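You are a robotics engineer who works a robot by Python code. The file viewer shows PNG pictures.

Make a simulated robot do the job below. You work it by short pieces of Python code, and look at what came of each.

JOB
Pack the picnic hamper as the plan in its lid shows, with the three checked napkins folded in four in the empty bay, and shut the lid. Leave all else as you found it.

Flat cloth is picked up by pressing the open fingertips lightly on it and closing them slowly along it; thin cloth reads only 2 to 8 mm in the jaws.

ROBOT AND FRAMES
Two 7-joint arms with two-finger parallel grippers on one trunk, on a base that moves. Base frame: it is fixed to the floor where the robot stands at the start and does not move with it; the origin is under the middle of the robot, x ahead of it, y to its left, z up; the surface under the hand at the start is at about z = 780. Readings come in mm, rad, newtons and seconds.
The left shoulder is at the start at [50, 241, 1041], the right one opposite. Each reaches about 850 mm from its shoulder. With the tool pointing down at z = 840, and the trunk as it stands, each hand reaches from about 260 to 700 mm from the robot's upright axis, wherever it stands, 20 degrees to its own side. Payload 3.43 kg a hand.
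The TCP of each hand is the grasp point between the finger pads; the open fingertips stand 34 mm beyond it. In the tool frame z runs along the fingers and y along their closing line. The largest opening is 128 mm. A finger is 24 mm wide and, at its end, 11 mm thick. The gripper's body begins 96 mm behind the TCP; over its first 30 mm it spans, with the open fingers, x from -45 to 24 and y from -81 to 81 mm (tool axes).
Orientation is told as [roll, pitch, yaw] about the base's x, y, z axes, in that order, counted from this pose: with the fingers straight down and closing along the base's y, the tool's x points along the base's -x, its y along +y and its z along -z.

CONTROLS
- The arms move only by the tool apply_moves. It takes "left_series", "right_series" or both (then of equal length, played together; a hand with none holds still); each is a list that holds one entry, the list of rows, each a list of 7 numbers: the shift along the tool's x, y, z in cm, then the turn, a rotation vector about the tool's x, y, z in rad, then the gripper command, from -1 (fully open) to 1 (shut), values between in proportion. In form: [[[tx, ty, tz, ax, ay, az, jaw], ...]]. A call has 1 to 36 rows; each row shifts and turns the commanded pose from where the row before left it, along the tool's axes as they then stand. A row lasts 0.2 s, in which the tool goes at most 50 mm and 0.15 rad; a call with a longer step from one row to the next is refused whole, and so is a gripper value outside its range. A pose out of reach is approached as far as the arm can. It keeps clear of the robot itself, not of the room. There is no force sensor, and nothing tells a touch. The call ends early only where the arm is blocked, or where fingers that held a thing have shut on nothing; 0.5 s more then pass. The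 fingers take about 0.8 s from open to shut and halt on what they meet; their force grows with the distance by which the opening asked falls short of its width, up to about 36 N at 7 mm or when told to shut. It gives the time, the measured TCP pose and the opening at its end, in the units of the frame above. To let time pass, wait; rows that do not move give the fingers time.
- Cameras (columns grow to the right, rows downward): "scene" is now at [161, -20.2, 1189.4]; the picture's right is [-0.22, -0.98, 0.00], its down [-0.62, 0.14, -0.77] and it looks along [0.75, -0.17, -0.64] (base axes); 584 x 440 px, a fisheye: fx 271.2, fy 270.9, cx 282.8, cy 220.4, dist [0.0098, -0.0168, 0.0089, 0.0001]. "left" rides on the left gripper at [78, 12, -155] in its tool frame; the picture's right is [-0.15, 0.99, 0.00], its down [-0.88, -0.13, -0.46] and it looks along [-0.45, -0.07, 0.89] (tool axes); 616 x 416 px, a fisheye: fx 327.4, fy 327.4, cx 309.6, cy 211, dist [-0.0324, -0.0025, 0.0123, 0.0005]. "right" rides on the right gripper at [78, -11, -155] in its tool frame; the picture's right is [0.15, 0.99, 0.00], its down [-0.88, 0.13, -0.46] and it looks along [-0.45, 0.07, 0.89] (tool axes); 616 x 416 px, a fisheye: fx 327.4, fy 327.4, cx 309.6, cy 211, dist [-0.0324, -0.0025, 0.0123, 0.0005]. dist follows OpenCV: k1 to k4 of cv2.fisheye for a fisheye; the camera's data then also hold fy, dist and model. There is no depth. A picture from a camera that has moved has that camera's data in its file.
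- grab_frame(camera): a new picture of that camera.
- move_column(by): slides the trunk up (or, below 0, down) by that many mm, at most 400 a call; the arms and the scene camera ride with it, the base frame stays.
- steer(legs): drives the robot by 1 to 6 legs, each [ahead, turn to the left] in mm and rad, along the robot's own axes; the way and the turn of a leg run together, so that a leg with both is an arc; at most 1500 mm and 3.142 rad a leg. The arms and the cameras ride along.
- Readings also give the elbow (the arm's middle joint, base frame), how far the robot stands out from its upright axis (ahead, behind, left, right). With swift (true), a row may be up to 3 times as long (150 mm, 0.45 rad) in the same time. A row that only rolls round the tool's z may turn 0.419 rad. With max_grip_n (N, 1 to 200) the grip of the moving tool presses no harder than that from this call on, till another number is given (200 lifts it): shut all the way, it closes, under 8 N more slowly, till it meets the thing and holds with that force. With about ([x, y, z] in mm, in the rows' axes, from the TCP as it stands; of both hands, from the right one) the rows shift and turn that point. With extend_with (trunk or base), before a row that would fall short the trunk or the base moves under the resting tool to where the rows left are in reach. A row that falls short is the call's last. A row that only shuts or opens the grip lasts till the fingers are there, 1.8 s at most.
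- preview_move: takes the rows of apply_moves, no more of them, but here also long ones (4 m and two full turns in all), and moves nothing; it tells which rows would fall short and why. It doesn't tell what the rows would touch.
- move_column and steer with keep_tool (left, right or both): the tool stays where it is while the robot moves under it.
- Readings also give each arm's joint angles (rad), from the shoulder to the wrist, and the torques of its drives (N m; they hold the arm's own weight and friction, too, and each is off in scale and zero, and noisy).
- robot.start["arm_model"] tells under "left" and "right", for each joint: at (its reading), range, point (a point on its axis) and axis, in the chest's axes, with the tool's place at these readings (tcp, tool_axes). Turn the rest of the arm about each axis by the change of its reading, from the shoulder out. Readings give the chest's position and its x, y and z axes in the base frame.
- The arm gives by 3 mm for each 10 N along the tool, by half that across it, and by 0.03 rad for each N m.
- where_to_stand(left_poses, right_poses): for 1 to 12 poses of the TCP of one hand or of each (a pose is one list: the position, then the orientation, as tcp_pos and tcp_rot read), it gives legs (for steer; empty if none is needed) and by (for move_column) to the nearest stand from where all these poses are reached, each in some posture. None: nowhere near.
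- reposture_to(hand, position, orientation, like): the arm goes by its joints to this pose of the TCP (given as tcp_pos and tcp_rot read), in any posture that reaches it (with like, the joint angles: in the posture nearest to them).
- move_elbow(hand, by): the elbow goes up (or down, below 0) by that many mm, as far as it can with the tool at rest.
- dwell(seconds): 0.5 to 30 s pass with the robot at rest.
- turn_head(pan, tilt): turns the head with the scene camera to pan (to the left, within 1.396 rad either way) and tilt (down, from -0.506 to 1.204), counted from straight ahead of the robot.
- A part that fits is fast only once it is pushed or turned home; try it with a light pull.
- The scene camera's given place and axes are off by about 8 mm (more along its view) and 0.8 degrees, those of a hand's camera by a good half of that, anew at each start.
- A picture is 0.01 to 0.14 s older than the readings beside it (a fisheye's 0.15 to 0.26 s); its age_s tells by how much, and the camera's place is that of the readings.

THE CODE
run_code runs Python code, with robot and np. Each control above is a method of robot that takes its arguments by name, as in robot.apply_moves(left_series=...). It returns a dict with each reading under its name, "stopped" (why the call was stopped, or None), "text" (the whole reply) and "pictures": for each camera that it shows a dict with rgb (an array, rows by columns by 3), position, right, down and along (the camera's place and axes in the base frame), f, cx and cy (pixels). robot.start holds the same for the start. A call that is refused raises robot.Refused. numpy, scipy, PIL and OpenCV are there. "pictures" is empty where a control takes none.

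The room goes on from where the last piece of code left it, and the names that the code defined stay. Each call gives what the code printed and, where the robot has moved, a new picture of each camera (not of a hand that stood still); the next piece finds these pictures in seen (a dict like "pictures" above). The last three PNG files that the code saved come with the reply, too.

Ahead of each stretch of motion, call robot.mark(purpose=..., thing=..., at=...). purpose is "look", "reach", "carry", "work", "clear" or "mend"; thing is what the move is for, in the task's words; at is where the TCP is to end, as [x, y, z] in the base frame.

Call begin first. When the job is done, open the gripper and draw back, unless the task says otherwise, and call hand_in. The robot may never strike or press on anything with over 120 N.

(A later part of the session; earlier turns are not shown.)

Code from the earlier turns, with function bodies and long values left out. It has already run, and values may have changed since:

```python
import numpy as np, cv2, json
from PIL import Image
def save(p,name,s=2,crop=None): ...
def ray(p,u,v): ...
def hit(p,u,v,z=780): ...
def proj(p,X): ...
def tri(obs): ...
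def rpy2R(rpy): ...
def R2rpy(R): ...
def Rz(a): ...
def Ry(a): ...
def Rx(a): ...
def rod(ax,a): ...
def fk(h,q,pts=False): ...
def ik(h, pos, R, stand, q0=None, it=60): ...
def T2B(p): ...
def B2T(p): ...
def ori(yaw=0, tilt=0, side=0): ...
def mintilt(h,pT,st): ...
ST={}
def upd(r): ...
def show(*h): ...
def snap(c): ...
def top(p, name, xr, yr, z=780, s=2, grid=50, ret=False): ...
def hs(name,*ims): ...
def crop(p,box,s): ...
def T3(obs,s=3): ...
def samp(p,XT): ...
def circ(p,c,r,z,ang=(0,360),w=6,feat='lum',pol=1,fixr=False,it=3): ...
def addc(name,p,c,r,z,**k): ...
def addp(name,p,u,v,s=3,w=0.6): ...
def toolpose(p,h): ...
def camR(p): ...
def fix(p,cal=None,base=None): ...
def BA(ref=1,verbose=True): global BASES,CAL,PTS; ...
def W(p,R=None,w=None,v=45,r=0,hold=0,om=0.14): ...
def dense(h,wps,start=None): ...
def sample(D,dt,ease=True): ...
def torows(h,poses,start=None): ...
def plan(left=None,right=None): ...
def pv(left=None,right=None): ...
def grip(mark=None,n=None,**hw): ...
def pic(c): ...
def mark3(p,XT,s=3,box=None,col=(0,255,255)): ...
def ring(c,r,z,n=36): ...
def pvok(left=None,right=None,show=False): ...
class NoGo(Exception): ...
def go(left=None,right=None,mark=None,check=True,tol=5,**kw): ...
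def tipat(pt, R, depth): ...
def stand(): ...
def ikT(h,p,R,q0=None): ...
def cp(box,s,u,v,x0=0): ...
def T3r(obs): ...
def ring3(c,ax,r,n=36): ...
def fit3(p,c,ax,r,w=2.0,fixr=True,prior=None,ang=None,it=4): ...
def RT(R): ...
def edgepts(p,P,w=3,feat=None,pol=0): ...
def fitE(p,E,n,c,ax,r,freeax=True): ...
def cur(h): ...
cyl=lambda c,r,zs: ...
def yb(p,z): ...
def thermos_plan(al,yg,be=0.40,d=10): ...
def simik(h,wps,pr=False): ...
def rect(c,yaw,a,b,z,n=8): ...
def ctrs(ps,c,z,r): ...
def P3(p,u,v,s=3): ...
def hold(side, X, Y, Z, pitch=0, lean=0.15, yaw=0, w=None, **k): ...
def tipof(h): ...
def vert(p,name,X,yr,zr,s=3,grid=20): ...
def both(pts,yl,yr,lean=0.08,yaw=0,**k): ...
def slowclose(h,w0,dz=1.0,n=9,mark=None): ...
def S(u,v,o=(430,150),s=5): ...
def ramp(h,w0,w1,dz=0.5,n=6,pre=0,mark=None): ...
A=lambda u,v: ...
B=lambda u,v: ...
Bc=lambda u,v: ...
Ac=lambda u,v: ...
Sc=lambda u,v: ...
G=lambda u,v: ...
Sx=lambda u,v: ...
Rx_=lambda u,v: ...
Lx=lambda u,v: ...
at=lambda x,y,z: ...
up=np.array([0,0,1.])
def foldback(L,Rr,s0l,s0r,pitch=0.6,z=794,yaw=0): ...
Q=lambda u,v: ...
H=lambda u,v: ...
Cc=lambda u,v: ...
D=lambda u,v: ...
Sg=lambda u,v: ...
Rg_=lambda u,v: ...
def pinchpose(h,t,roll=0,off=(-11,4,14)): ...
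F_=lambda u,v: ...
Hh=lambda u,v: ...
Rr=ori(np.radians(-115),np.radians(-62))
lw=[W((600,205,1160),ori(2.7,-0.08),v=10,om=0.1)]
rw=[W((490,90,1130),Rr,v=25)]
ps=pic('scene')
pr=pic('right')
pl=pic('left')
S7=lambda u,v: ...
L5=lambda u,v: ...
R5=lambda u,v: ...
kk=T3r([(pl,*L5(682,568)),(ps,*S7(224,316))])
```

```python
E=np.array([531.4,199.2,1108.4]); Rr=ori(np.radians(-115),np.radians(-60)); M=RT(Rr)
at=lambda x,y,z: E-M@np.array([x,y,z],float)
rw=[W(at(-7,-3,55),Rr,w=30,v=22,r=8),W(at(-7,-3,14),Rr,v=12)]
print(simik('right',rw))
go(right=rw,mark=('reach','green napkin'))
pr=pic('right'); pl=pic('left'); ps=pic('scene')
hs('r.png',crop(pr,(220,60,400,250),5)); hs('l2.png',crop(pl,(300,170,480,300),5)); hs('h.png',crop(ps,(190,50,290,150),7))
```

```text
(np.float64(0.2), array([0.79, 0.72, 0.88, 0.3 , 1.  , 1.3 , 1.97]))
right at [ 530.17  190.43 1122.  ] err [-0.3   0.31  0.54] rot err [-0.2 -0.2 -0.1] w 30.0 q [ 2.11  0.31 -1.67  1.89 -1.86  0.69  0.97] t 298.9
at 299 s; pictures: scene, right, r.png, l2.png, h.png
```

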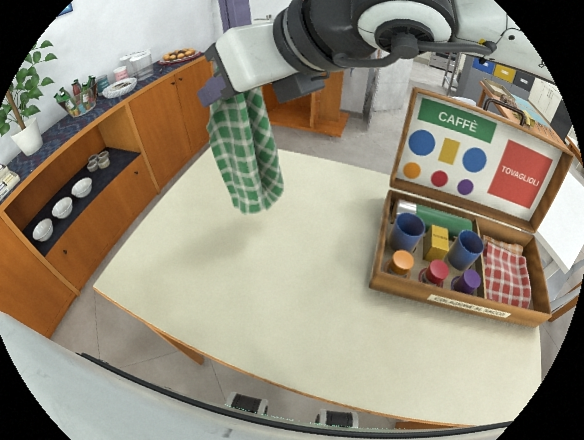

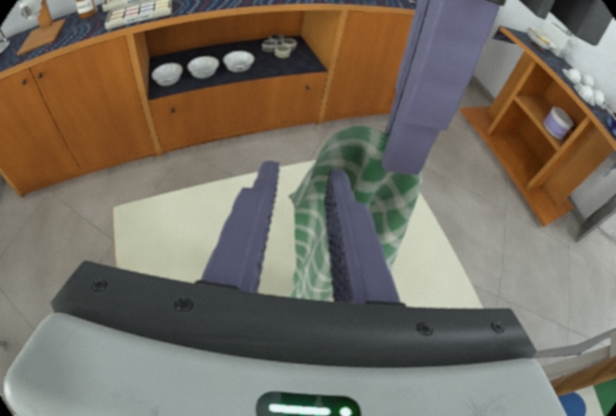

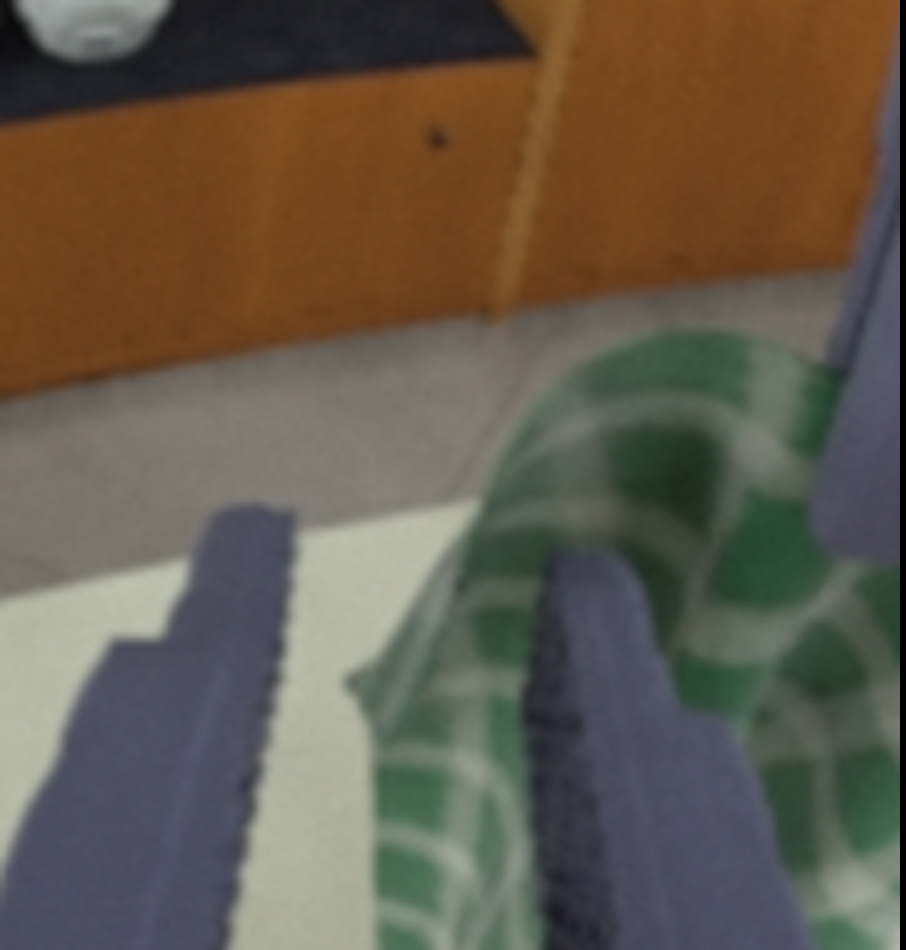

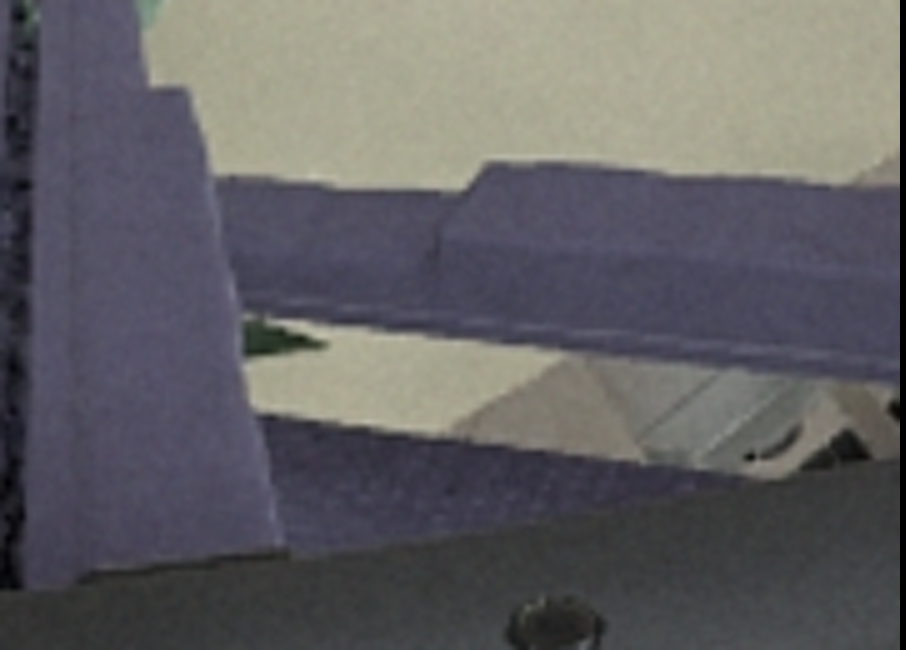

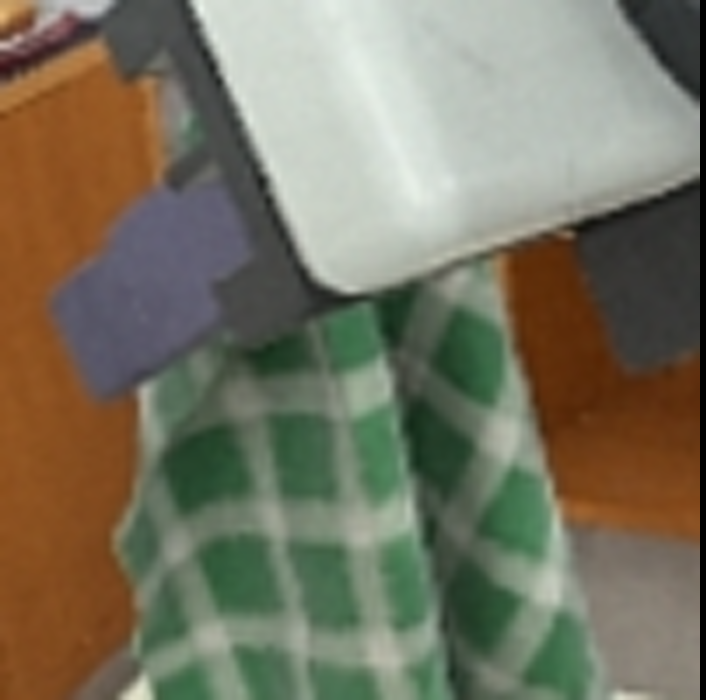

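```python
grip(right=0,n=36,mark=('reach','green napkin'))
pr=pic('right'); hs('r.png',crop(pr,(220,60,400,250),4))
if 0.8<ST['right_grip_width']<4:
    grip(left=24,mark=('clear','green napkin'))
    Rl=ori(2.18,-1.13)
    lw=[W((600,290,1180),ori(2.6,-0.15),v=30,r=30),W((550,370,1100),ori(2.35,-0.6),v=35,r=40),W((480,300,995),Rl,w=30,v=30)]
    Rm=ori(np.radians(-108),np.radians(-45))
    rw=[W(tipat((535,185,1120),Rm,34),Rm,v=20,r=20),hold(-1,550,130,1155,pitch=0,lean=0.35,yaw=-0.1,v=20,r=20),hold(-1,560,95,1165,pitch=0,lean=0.2,v=12)]
    print(simik('left',lw),simik('right',rw))
    go(left=lw,right=rw,mark=('work','green napkin'))
    upd(robot.dwell(seconds=1.0))
```

```text
right grip 2.0 [ 530.17  190.43 1121.7 ] None
left grip 23.8 [ 600.05  205.6  1160.9 ] None
(np.float64(0.1), array([0.56, 0.75, 0.43, 0.47, 1.9 , 0.25, 1.91])) (np.float64(0.1), array([0.73, 0.37, 0.9 , 0.67, 1.21, 0.18, 2.21]))
left at [480.16 299.13 994.3 ] err [ 0.16 -0.87 -0.7 ] rot err [-0.2 -0.3 -0.2] w 29.6 q [ 2.06  1.67 -2.06  2.04 -0.66  0.85 -1.12] t 304.1
right at [ 560.28   87.26 1198.3 ] err [ 0.28 -0.98 -0.02] rot err [ 0.1 -0.2  0.2] w 2.0 q [ 2.22 -0.03 -1.52  0.82 -0.99  1.83 -0.41] t 304.1
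at 306 s; pictures: scene, right, left, r.png
```

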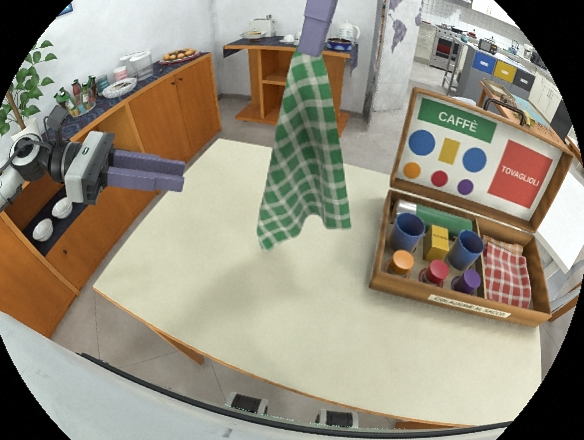

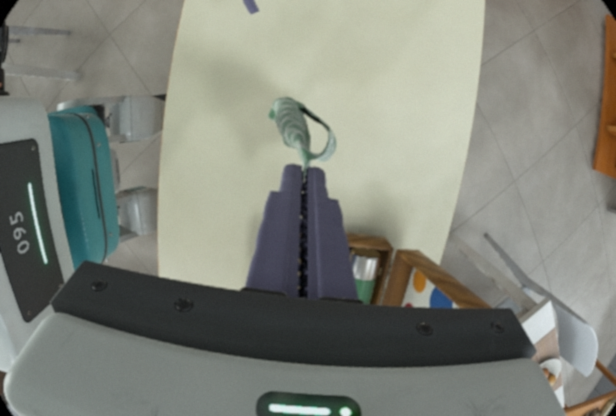

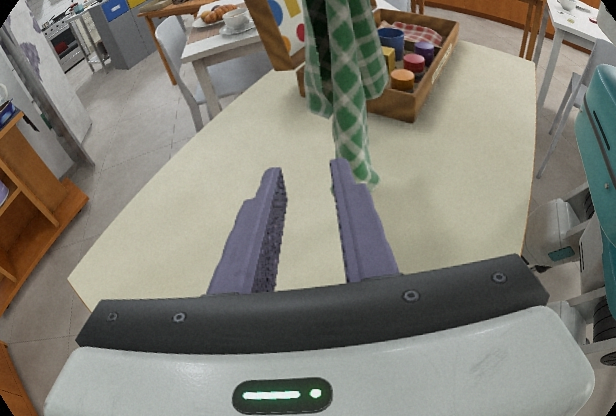

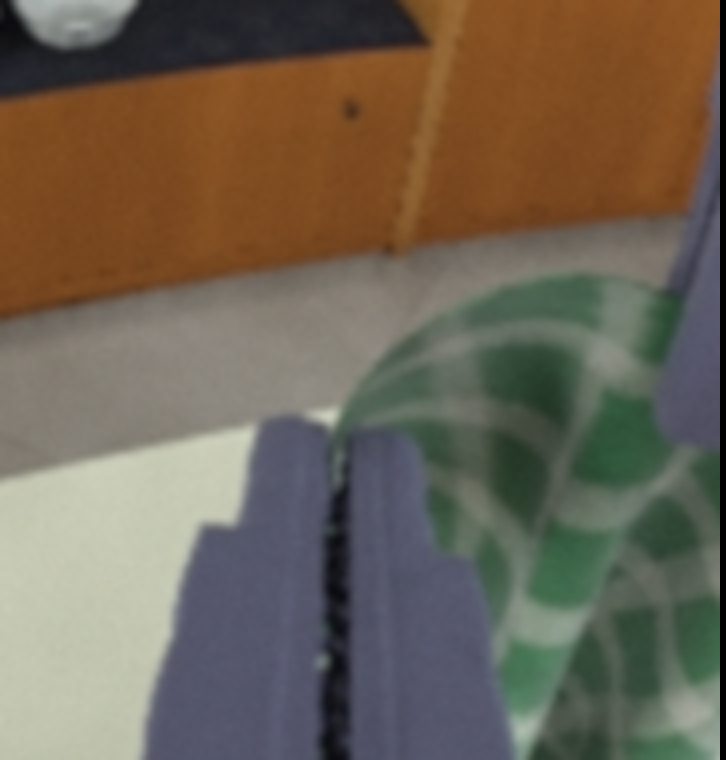

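```python
ps=pic('scene'); pr=pic('right'); pl=pic('left')
hs('h.png',crop(ps,(230,30,390,270),5))
hs('l.png',crop(pl,(230,0,450,220),5)); hs('r.png',crop(pr,(220,50,390,220),6))
```

```text
at 306 s; pictures: h.png, l.png, r.png
```

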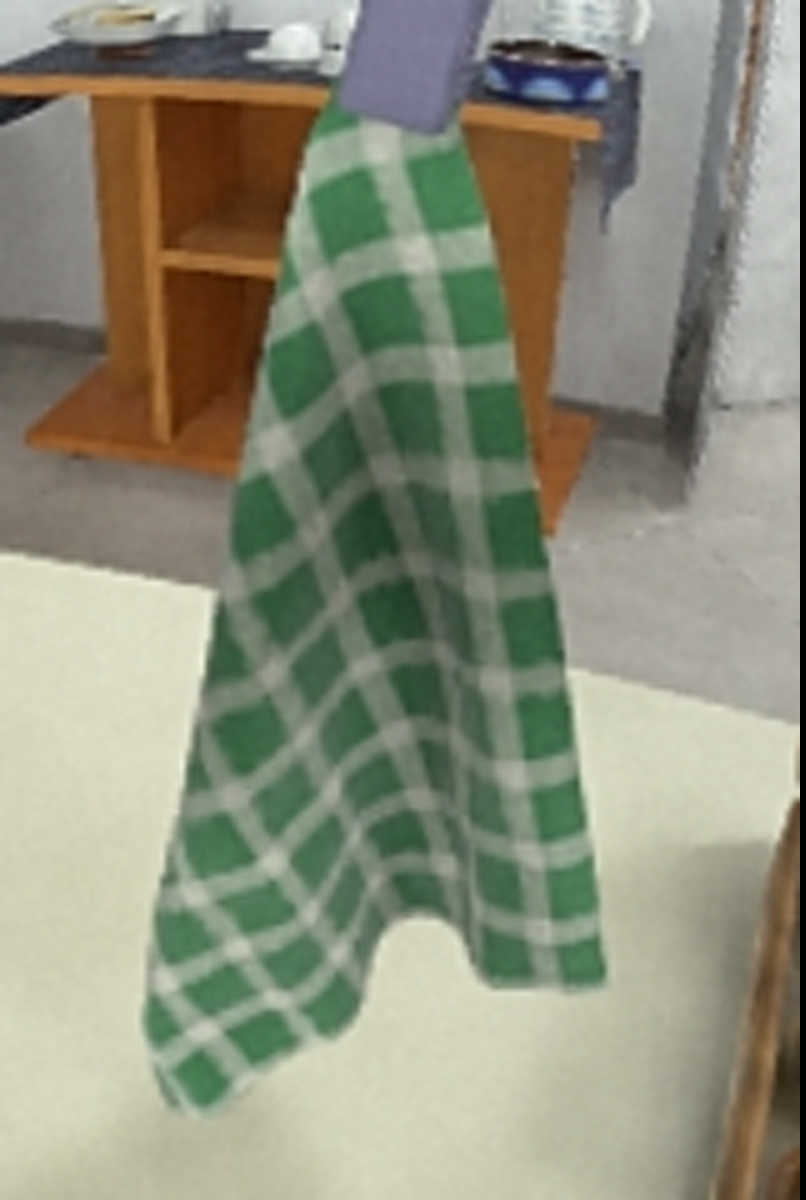

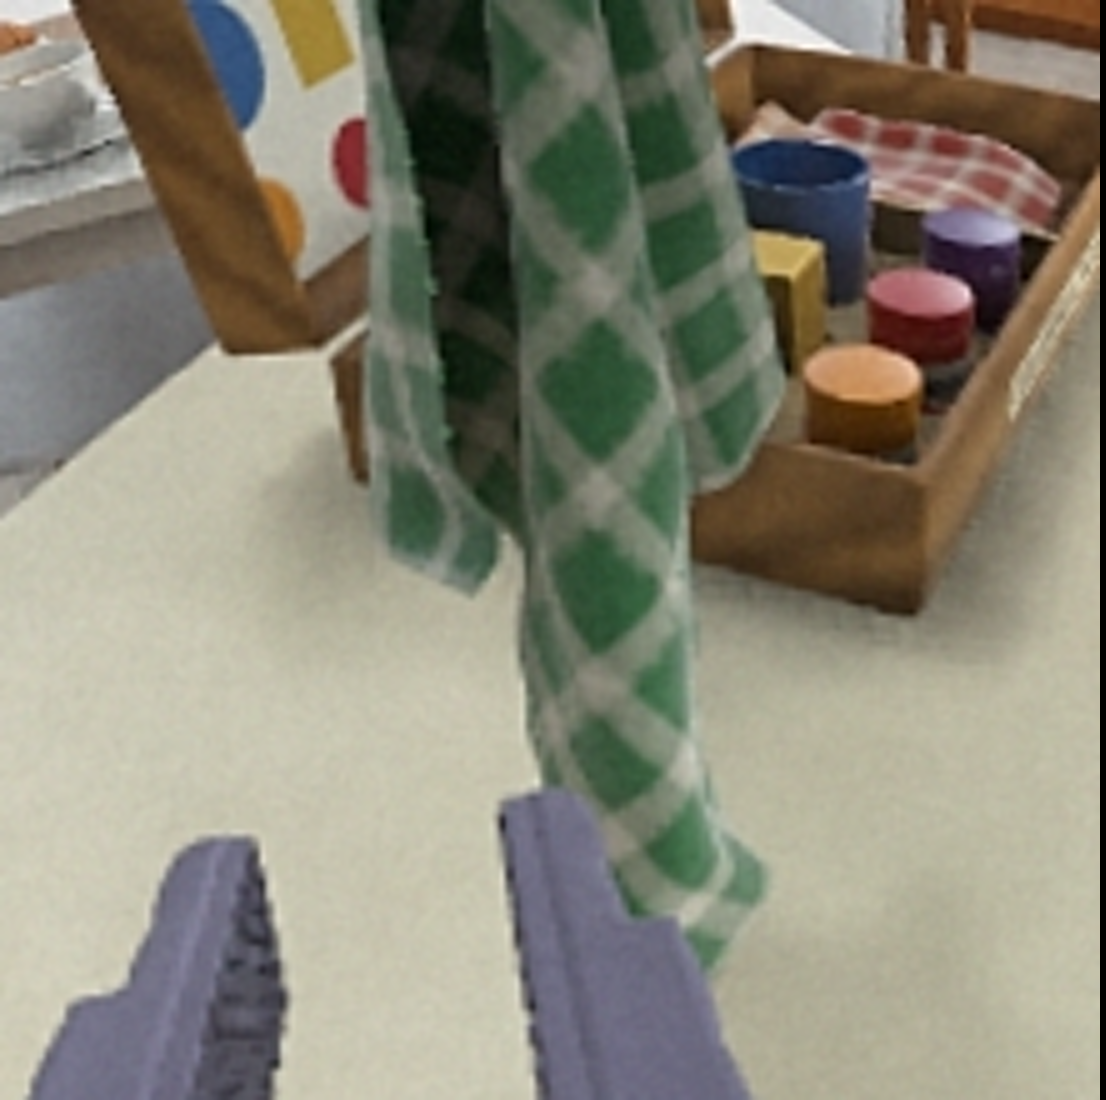

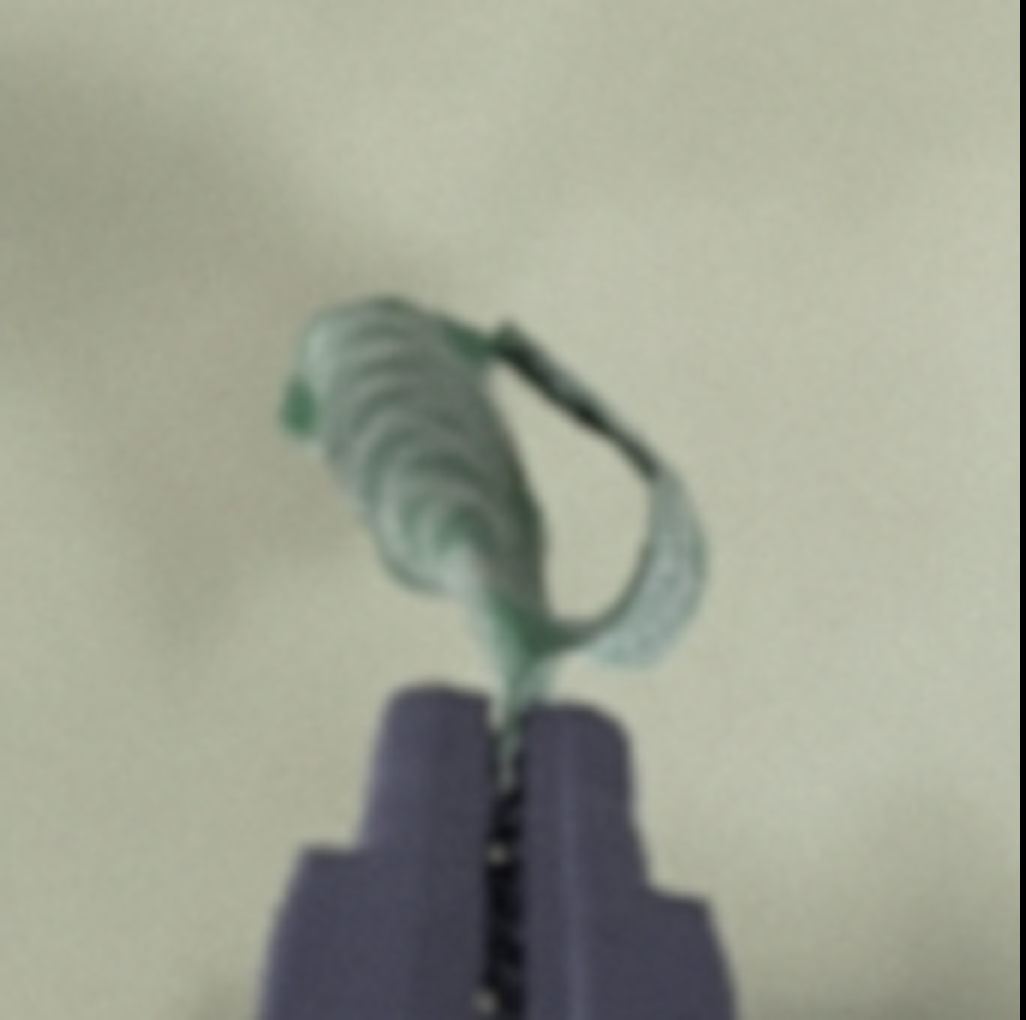

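```python
L5=lambda u,v:S(u,v,(230,0),5); R6=lambda u,v:S(u,v,(220,50),6); S5=lambda u,v:S(u,v,(230,30),5)
for n,a,b in(('N',(475,597),(505,322)),('N bulge',(500,540),(480,352)),('bottom2',(390,555),(610,405)),('edge2',(450,465),(545,375)),('edge3',(432,290),(600,425))):
    print(n,T3r([(pl,*L5(*a)),(pr,*R6(*b))]))
print('other corner',T3r([(pl,*L5(783,385)),(ps,*S5(606,985))]),'lowest',T3r([(pl,*L5(712,975)),(ps,*S5(200,1115))]))
for z in (905,930):
    print(z,[B2T(hit(pr,*R6(u,v),z)).round()[:2] for u,v in((505,322),(560,370),(610,410),(660,465),(490,380),(520,460),(545,540),(430,312),(380,298),(310,330))])
print('fold sil',[B2T(hit(pl,*L5(u,v),z)).round() for (u,v),z in(((522,600),900),((520,480),920),((520,380),940))], B2T(pl['position']),B2T(pr['position']),tipof('right'))
```

```text
N (array([557.44, 156.27, 929.4 ]), [0.6, 0.6])
N bulge (array([553.59, 148.78, 940.08]), [0.2, 0.2])
bottom2 (array([585.06, 142.51, 924.28]), [1.4, 1.4])
edge2 (array([566.82, 144.92, 953.28]), [0.7, 0.7])
edge3 (array([575.11, 134.44, 987.93]), [3.3, 3.3])
other corner (array([547.23,   6.47, 905.99]), [1.4, 1.4]) lowest (array([512.5 , 138.97, 814.01]), [1.4, 1.4])
905 [array([558., 158.]), array([573., 149.]), array([586., 141.]), array([599., 130.]), array([557., 144.]), array([567., 126.]), array([575., 108.]), array([541., 158.]), array([529., 160.]), array([514., 150.])]
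930 [array([558., 157.]), array([571., 148.]), array([584., 141.]), array([596., 130.]), array([557., 143.]), array([566., 126.]), array([574., 110.]), array([541., 156.]), array([530., 158.]), array([516., 149.])]
fold sil [array([568., 120., 900.]), array([577., 100., 920.]), array([582.,  87., 940.])] [ 404.55  383.28 1129.82] [ 551.23  131.89 1365.62] [ 560.41   94.38 1164.89]
at 306 s; pictures: none, as the robot has not moved
```

```python
E=np.array([557.4,156.3,929.4]); Rl=ori(np.radians(122),np.radians(-68)); M=RT(Rl)
at=lambda x,y,z: E-M@np.array([x,y,z],float)
lw=[W(at(-8,18,70)+26*up,Rl,w=32,v=25,r=10),W(at(-8,17,29)+33*up,Rl,v=12,r=3),W(at(-8,8,13)+36*up,Rl,v=7,r=4),W(at(-8,7,13),Rl,v=9)]
print(simik('left',lw))
go(left=lw,mark=('reach','green napkin'))
pr=pic('right'); pl=pic('left')
hs('l.png',crop(pl,(220,60,400,250),5)); hs('r.png',crop(pr,(230,40,370,200),6))
```

```text
(np.float64(0.4), array([0.91, 0.94, 0.45, 0.47, 2.22, 1.2 , 1.63]))
left at [559.9  168.57 940.4 ] err [ 1.37  0.88 -1.29] rot err [0.1 0.4 0.1] w 32.8 q [ 1.76  1.18 -2.04  2.01 -0.4   0.34 -1.34] t 309.4
at 310 s; pictures: scene, left, l.png, r.png
```

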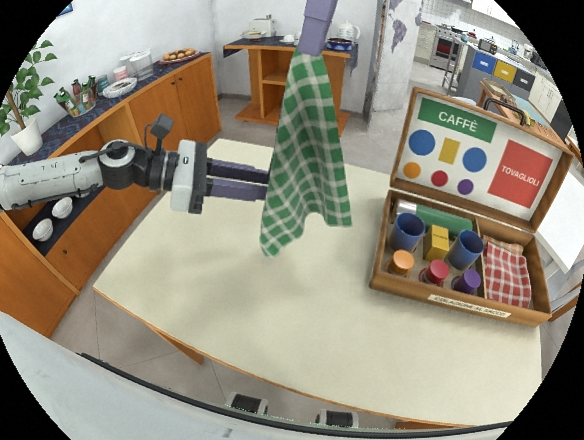

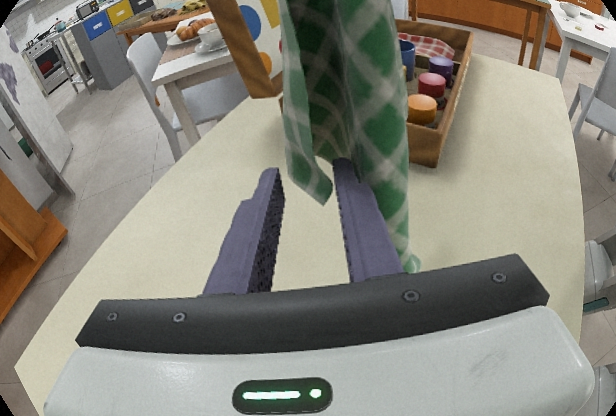

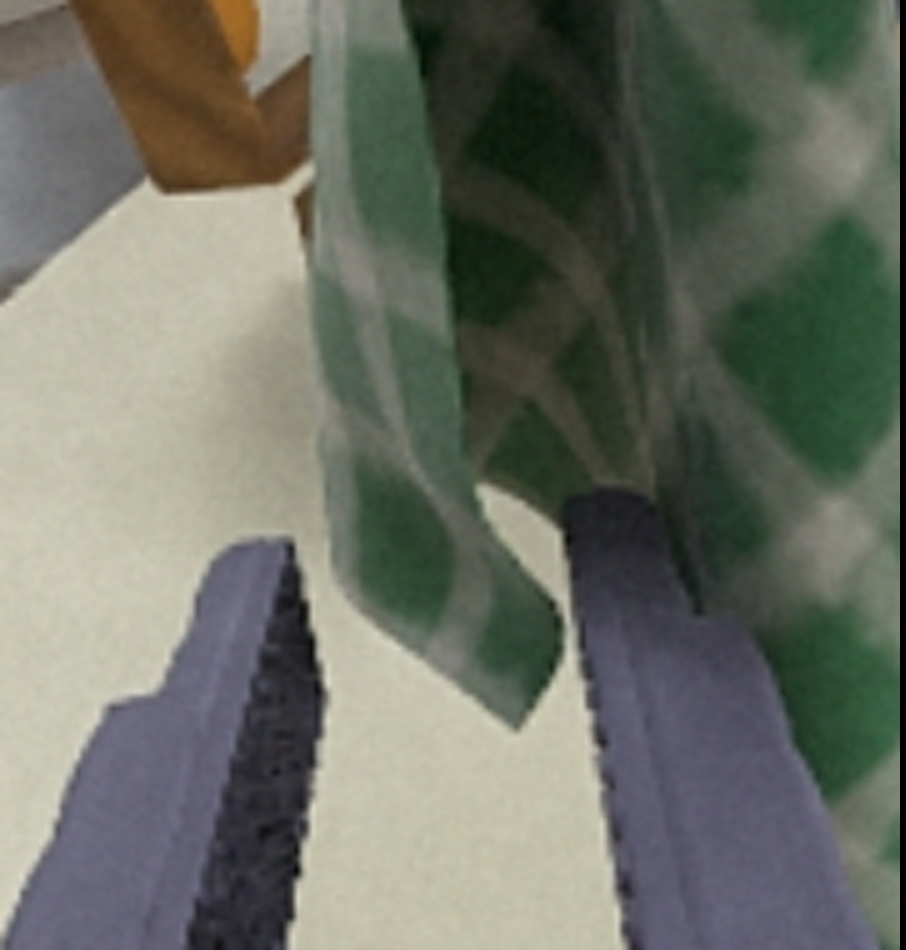

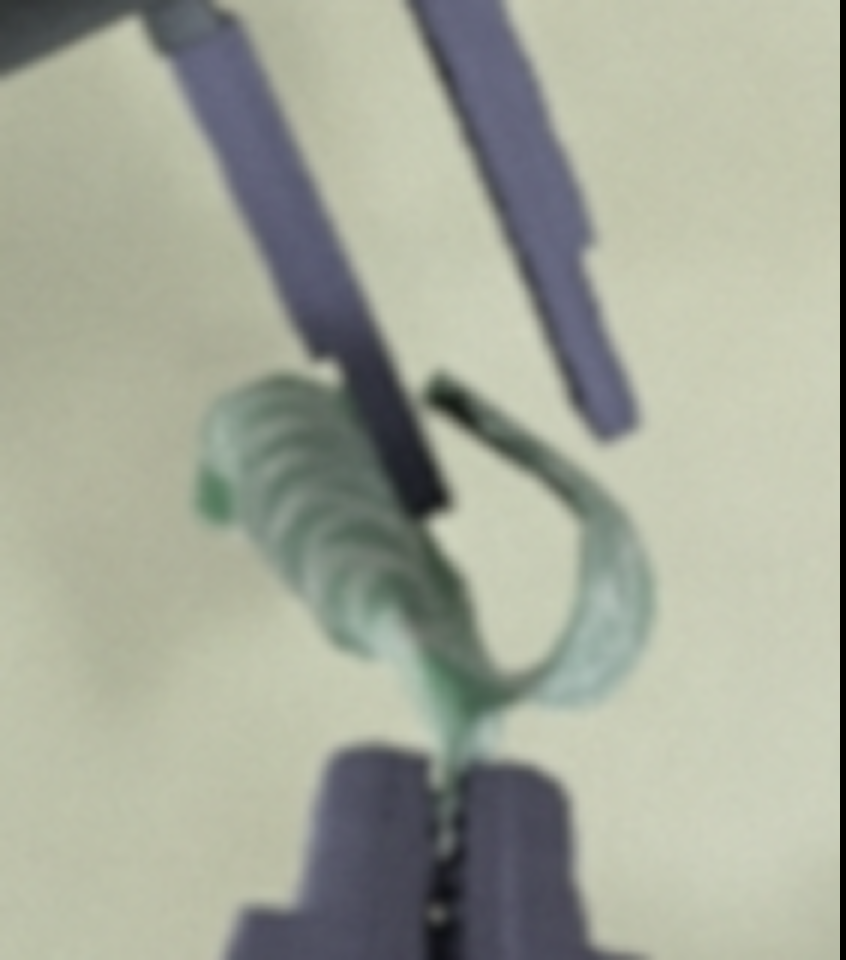

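```python
kk=T3r([(pl,*S(518,732,(220,60),5)),(pr,*S(440,370,(230,40),6))]); p,R=cur('left'); print(kk,RT(R).T@(kk[0]-p))
grip(left=0,n=36,mark=('reach','green napkin'))
Rm=ori(np.radians(102),np.radians(-35))
lw=[W(tipat((535,215,1000),Rm,34),Rm,v=25,r=40),hold(1,470,267,1063,pitch=0,lean=0.08,v=25)]
rw=[hold(-1,530,30,1135,pitch=0,lean=0.15,v=25,r=40),hold(-1,470,9,1063,pitch=0,lean=0.1,v=25)]
print(simik('left',lw),simik('right',rw))
PS=plan(lw,rw)
ds=[round(float(np.linalg.norm((a[0]+RT(a[1])@[-7,0,13])-(b[0]+RT(b[1])@[-7,0,14])))) for a,b in zip(PS['left'],PS['right'])]; print(ds)
if 0.8<ST['left_grip_width']<3 and max(ds)<279: go(left=lw,right=rw,mark=('work','green napkin'))
```

```text
(array([556.  , 158.75, 928.98]), [0.5, 0.5]) [-8.21  8.49 10.14]
left grip 1.6 [559.9  168.57 940.7 ] None
(np.float64(0.4), array([0.35, 1.17, 0.33, 0.52, 2.06, 0.41, 1.77])) (np.float64(0.1), array([0.74, 0.43, 1.02, 0.82, 1.88, 0.19, 2.62]))
[258, 249, 245, 244, 245, 249, 252, 258, 269, 276]
left at [ 469.28  269.85 1097.4 ] err [-0.72  0.13  0.51] rot err [-0.1 -0.1  0.1] w 1.6 q [ 2.54  0.81 -2.11  1.73 -0.86  1.65 -0.94] t 314.3
right at [ 469.45    6.04 1096.2 ] err [-0.55  0.44 -0.63] rot err [ 0.3  0.2 -0.2] w 2.0 q [ 2.19  0.37 -1.56  1.7  -0.96  1.61 -0.02] t 314.3
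at 314 s; pictures: scene, right, left
```

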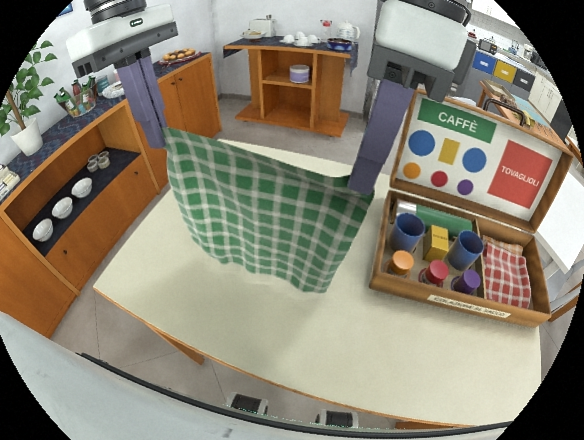

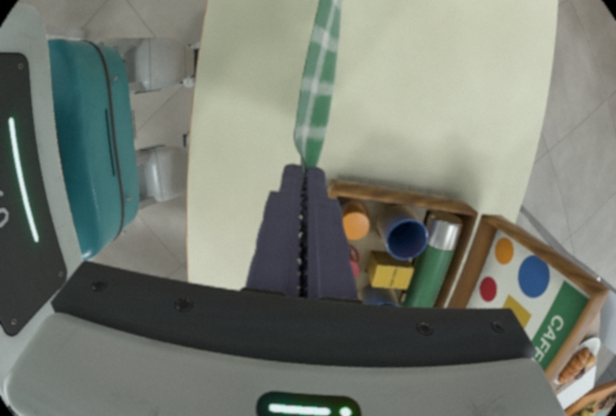

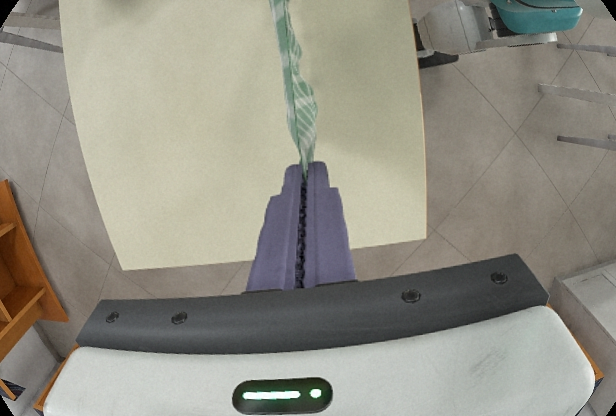

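```python
ps=pic('scene'); save(ps,'s.png',2)
vert(ps,'v.png',470,(-40,320),(750,1110))
```

```text
at 316 s; pictures: s.png, v.png
```

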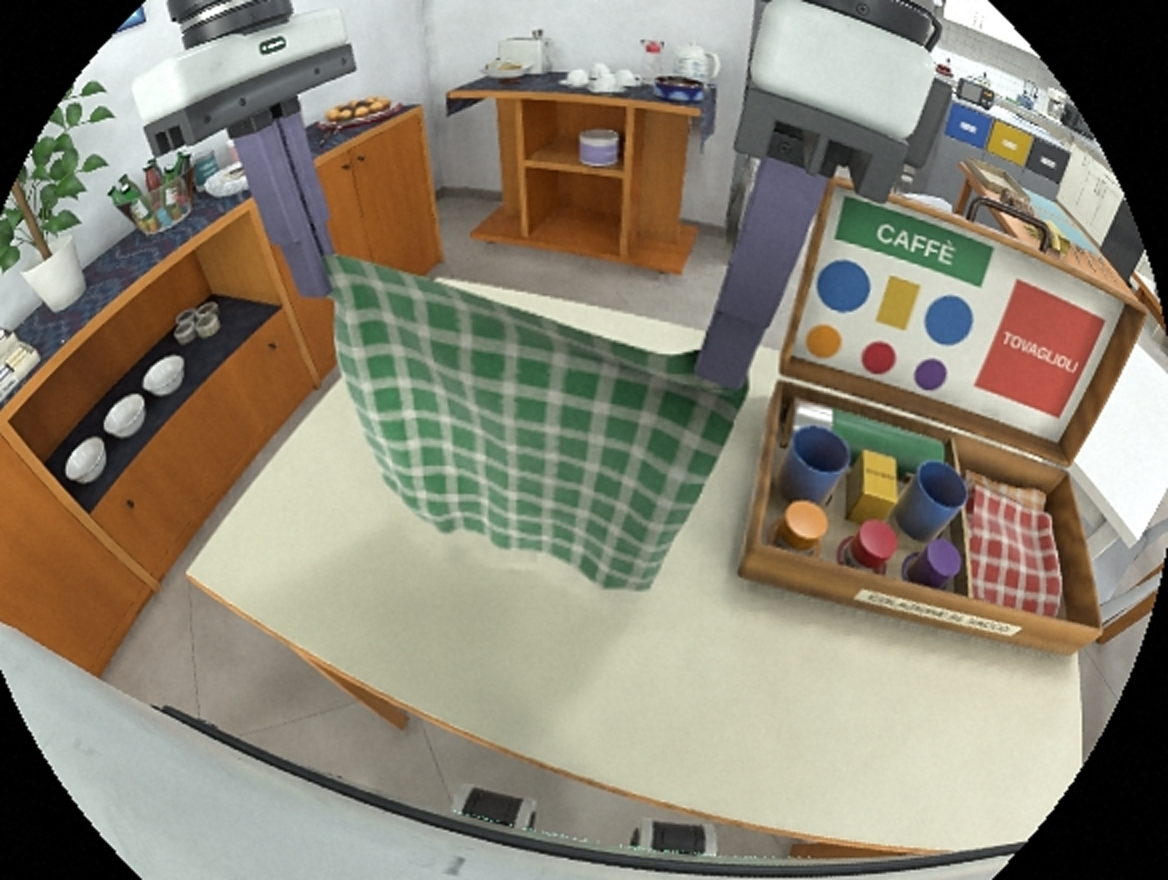

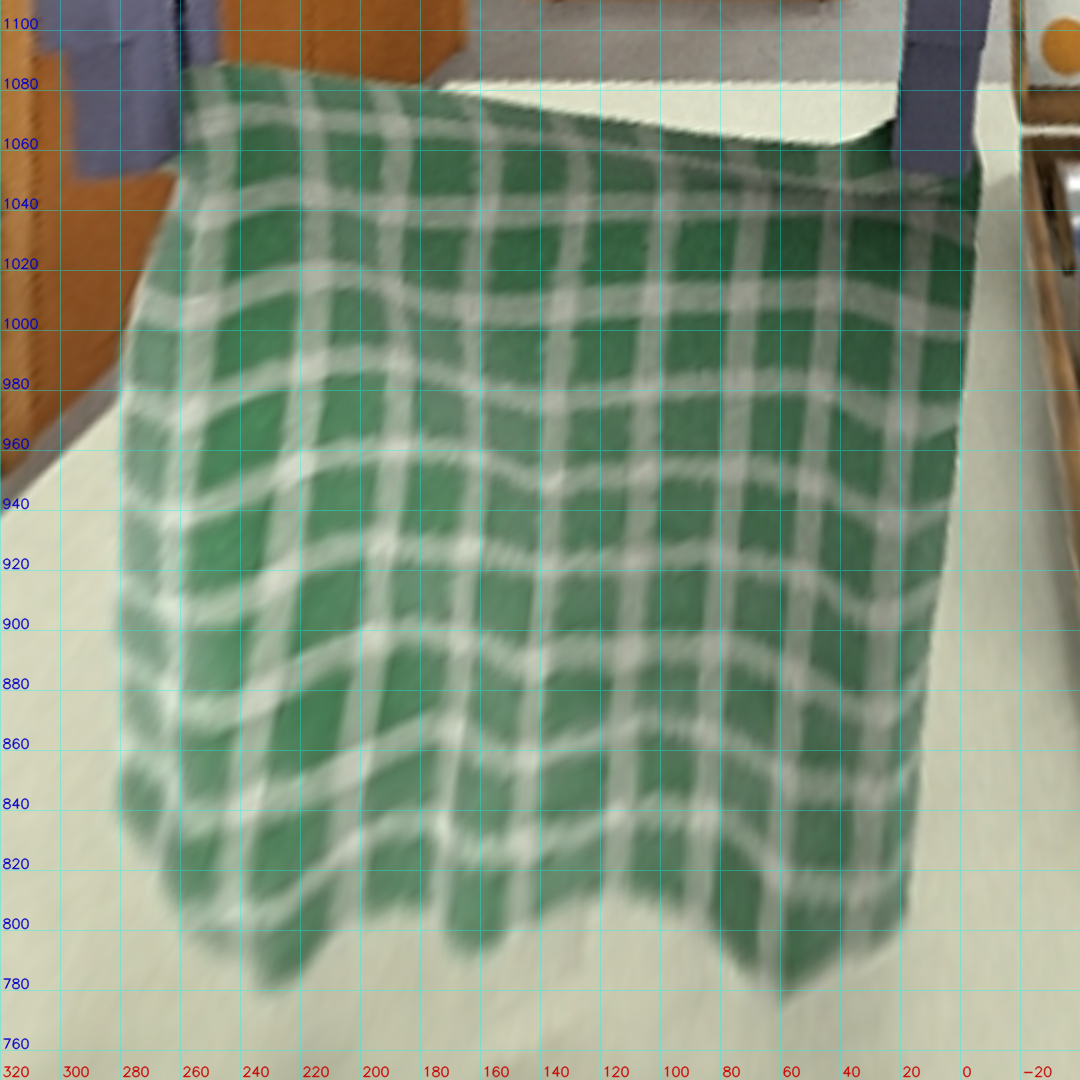

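```python
pts=[(472,1040,0),(515,1030,-0.05),(565,985,-0.1),(620,932,-0.15),(670,893,-0.08)]
L=[hold(1,X,267,Z-8,pitch=p,lean=0.08,v=20,r=20) for X,Z,p in pts]
Rw=[hold(-1,X,10,Z+3,pitch=p,lean=0.12,v=20,r=20) for X,Z,p in pts]
go(left=L,right=Rw,mark=('work','green napkin'))
ps=pic('scene'); pl=pic('left'); pr=pic('right')
top(ps,'t.png',(420,700),(-40,340),781,3,grid=20)
a=top(pl,None,(440,660),(190,320),781,4,grid=20,ret=True)[1]; b=top(pr,None,(440,660),(-50,80),781,4,grid=20,ret=True)[1]
Image.fromarray(np.hstack([a,b])).save('t2.png')
```

```text
left at [673.01 269.46 917.8 ] err [ 0.3  -0.25 -0.98] rot err [0.  0.1 0.1] w 1.6 q [ 1.85  0.28 -2.12  0.76 -0.95  1.52 -1.36] t 319.7
right at [673.39   6.23 929.9 ] err [0.7  0.3  0.25] rot err [-0.  -0.1  0.2] w 1.6 q [ 1.77  0.19 -1.74  0.99 -1.2   1.52 -0.64] t 319.7
at 320 s; pictures: scene, right, left, t.png, t2.png
```

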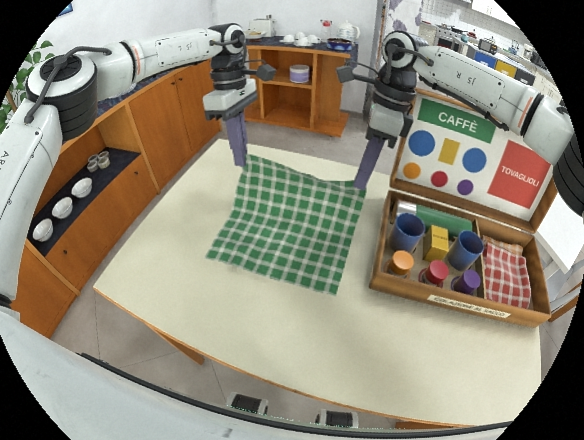

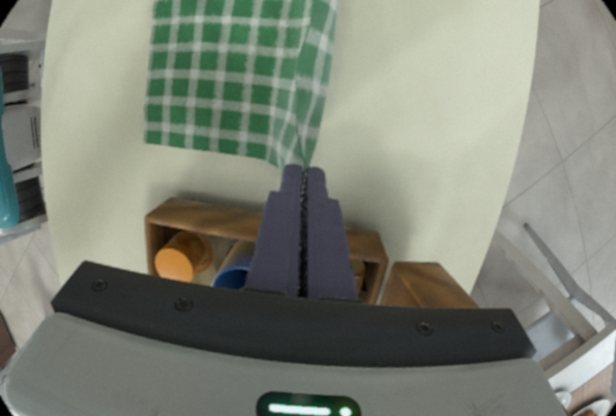

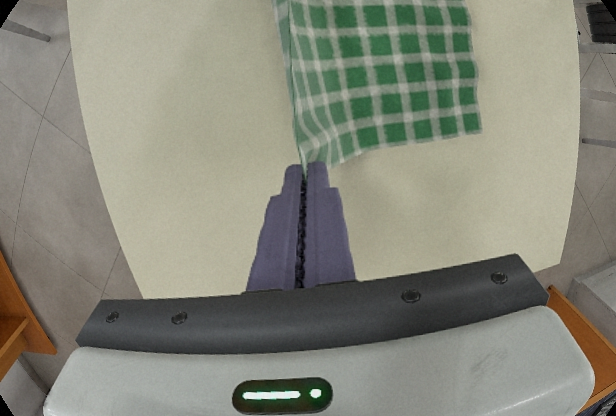

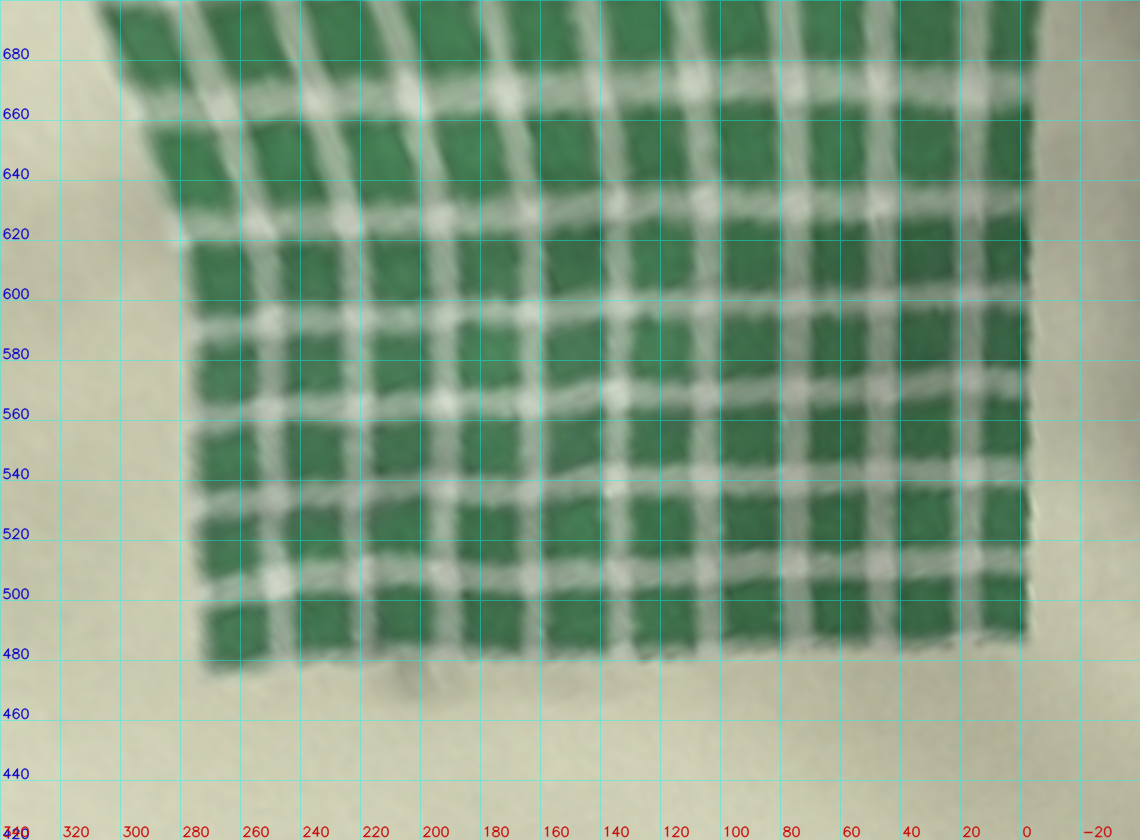

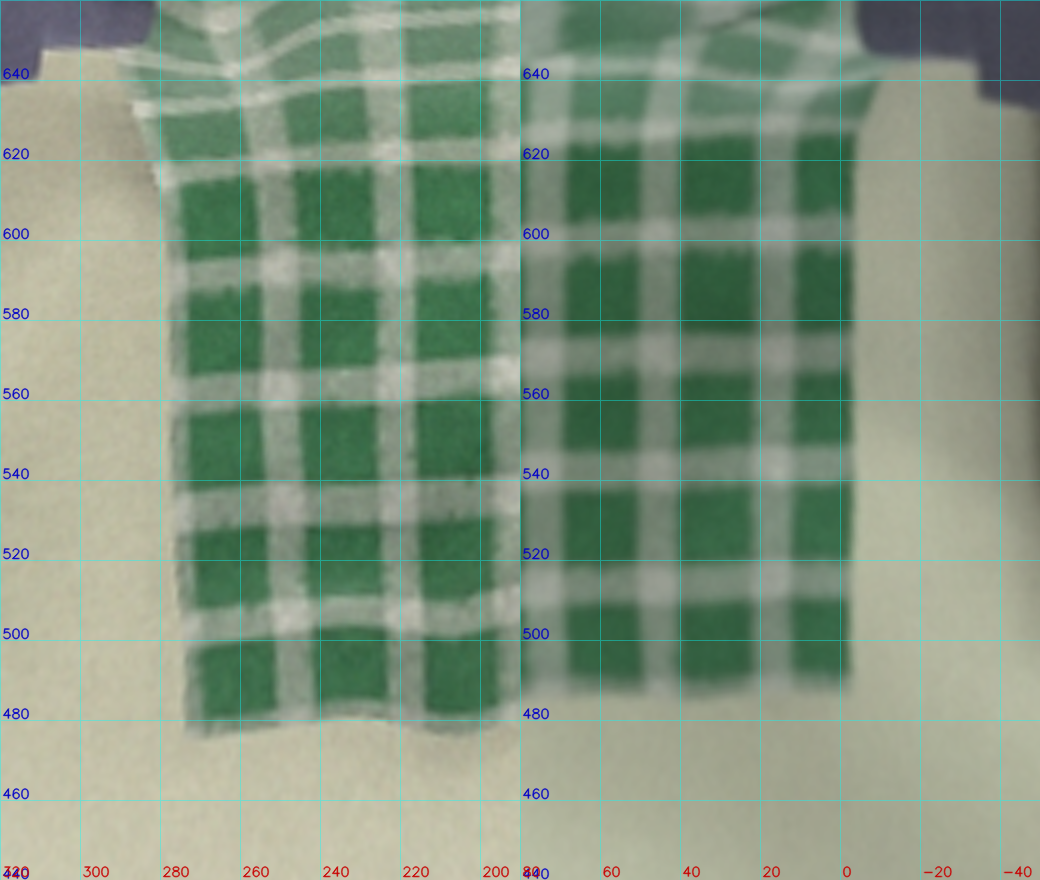

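```python
L,Rw=foldback((499,267),(501,9),tipof('left'),tipof('right'),yaw=0.04)
go(left=L,right=Rw,mark=('work','green napkin'))
ps=pic('scene'); pl=pic('left'); pr=pic('right')
top(ps,'t.png',(420,700),(-40,340),783,3,grid=20)
a=top(pl,None,(440,660),(170,310),783,4,grid=20,ret=True)[1]; b=top(pr,None,(440,660),(-40,100),783,4,grid=20,ret=True)[1]
Image.fromarray(np.hstack([a,b])).save('t2.png')
```

```text
left at [479.2  269.58 821.9 ] err [-0.57  0.63 -0.07] rot err [-0.2 -0.4 -0.3] w 1.6 q [ 1.77  1.24 -2.17  2.42 -2.44  0.95 -0.23] t 322.9
right at [481.9   5.7 822.5] err [-0.08  0.18  0.53] rot err [-0.1  0.2 -0.1] w 1.6 q [ 1.84  0.12 -2.09  2.24 -2.19  1.37  0.8 ] t 322.9
at 323 s; pictures: scene, right, left, t.png, t2.png
```

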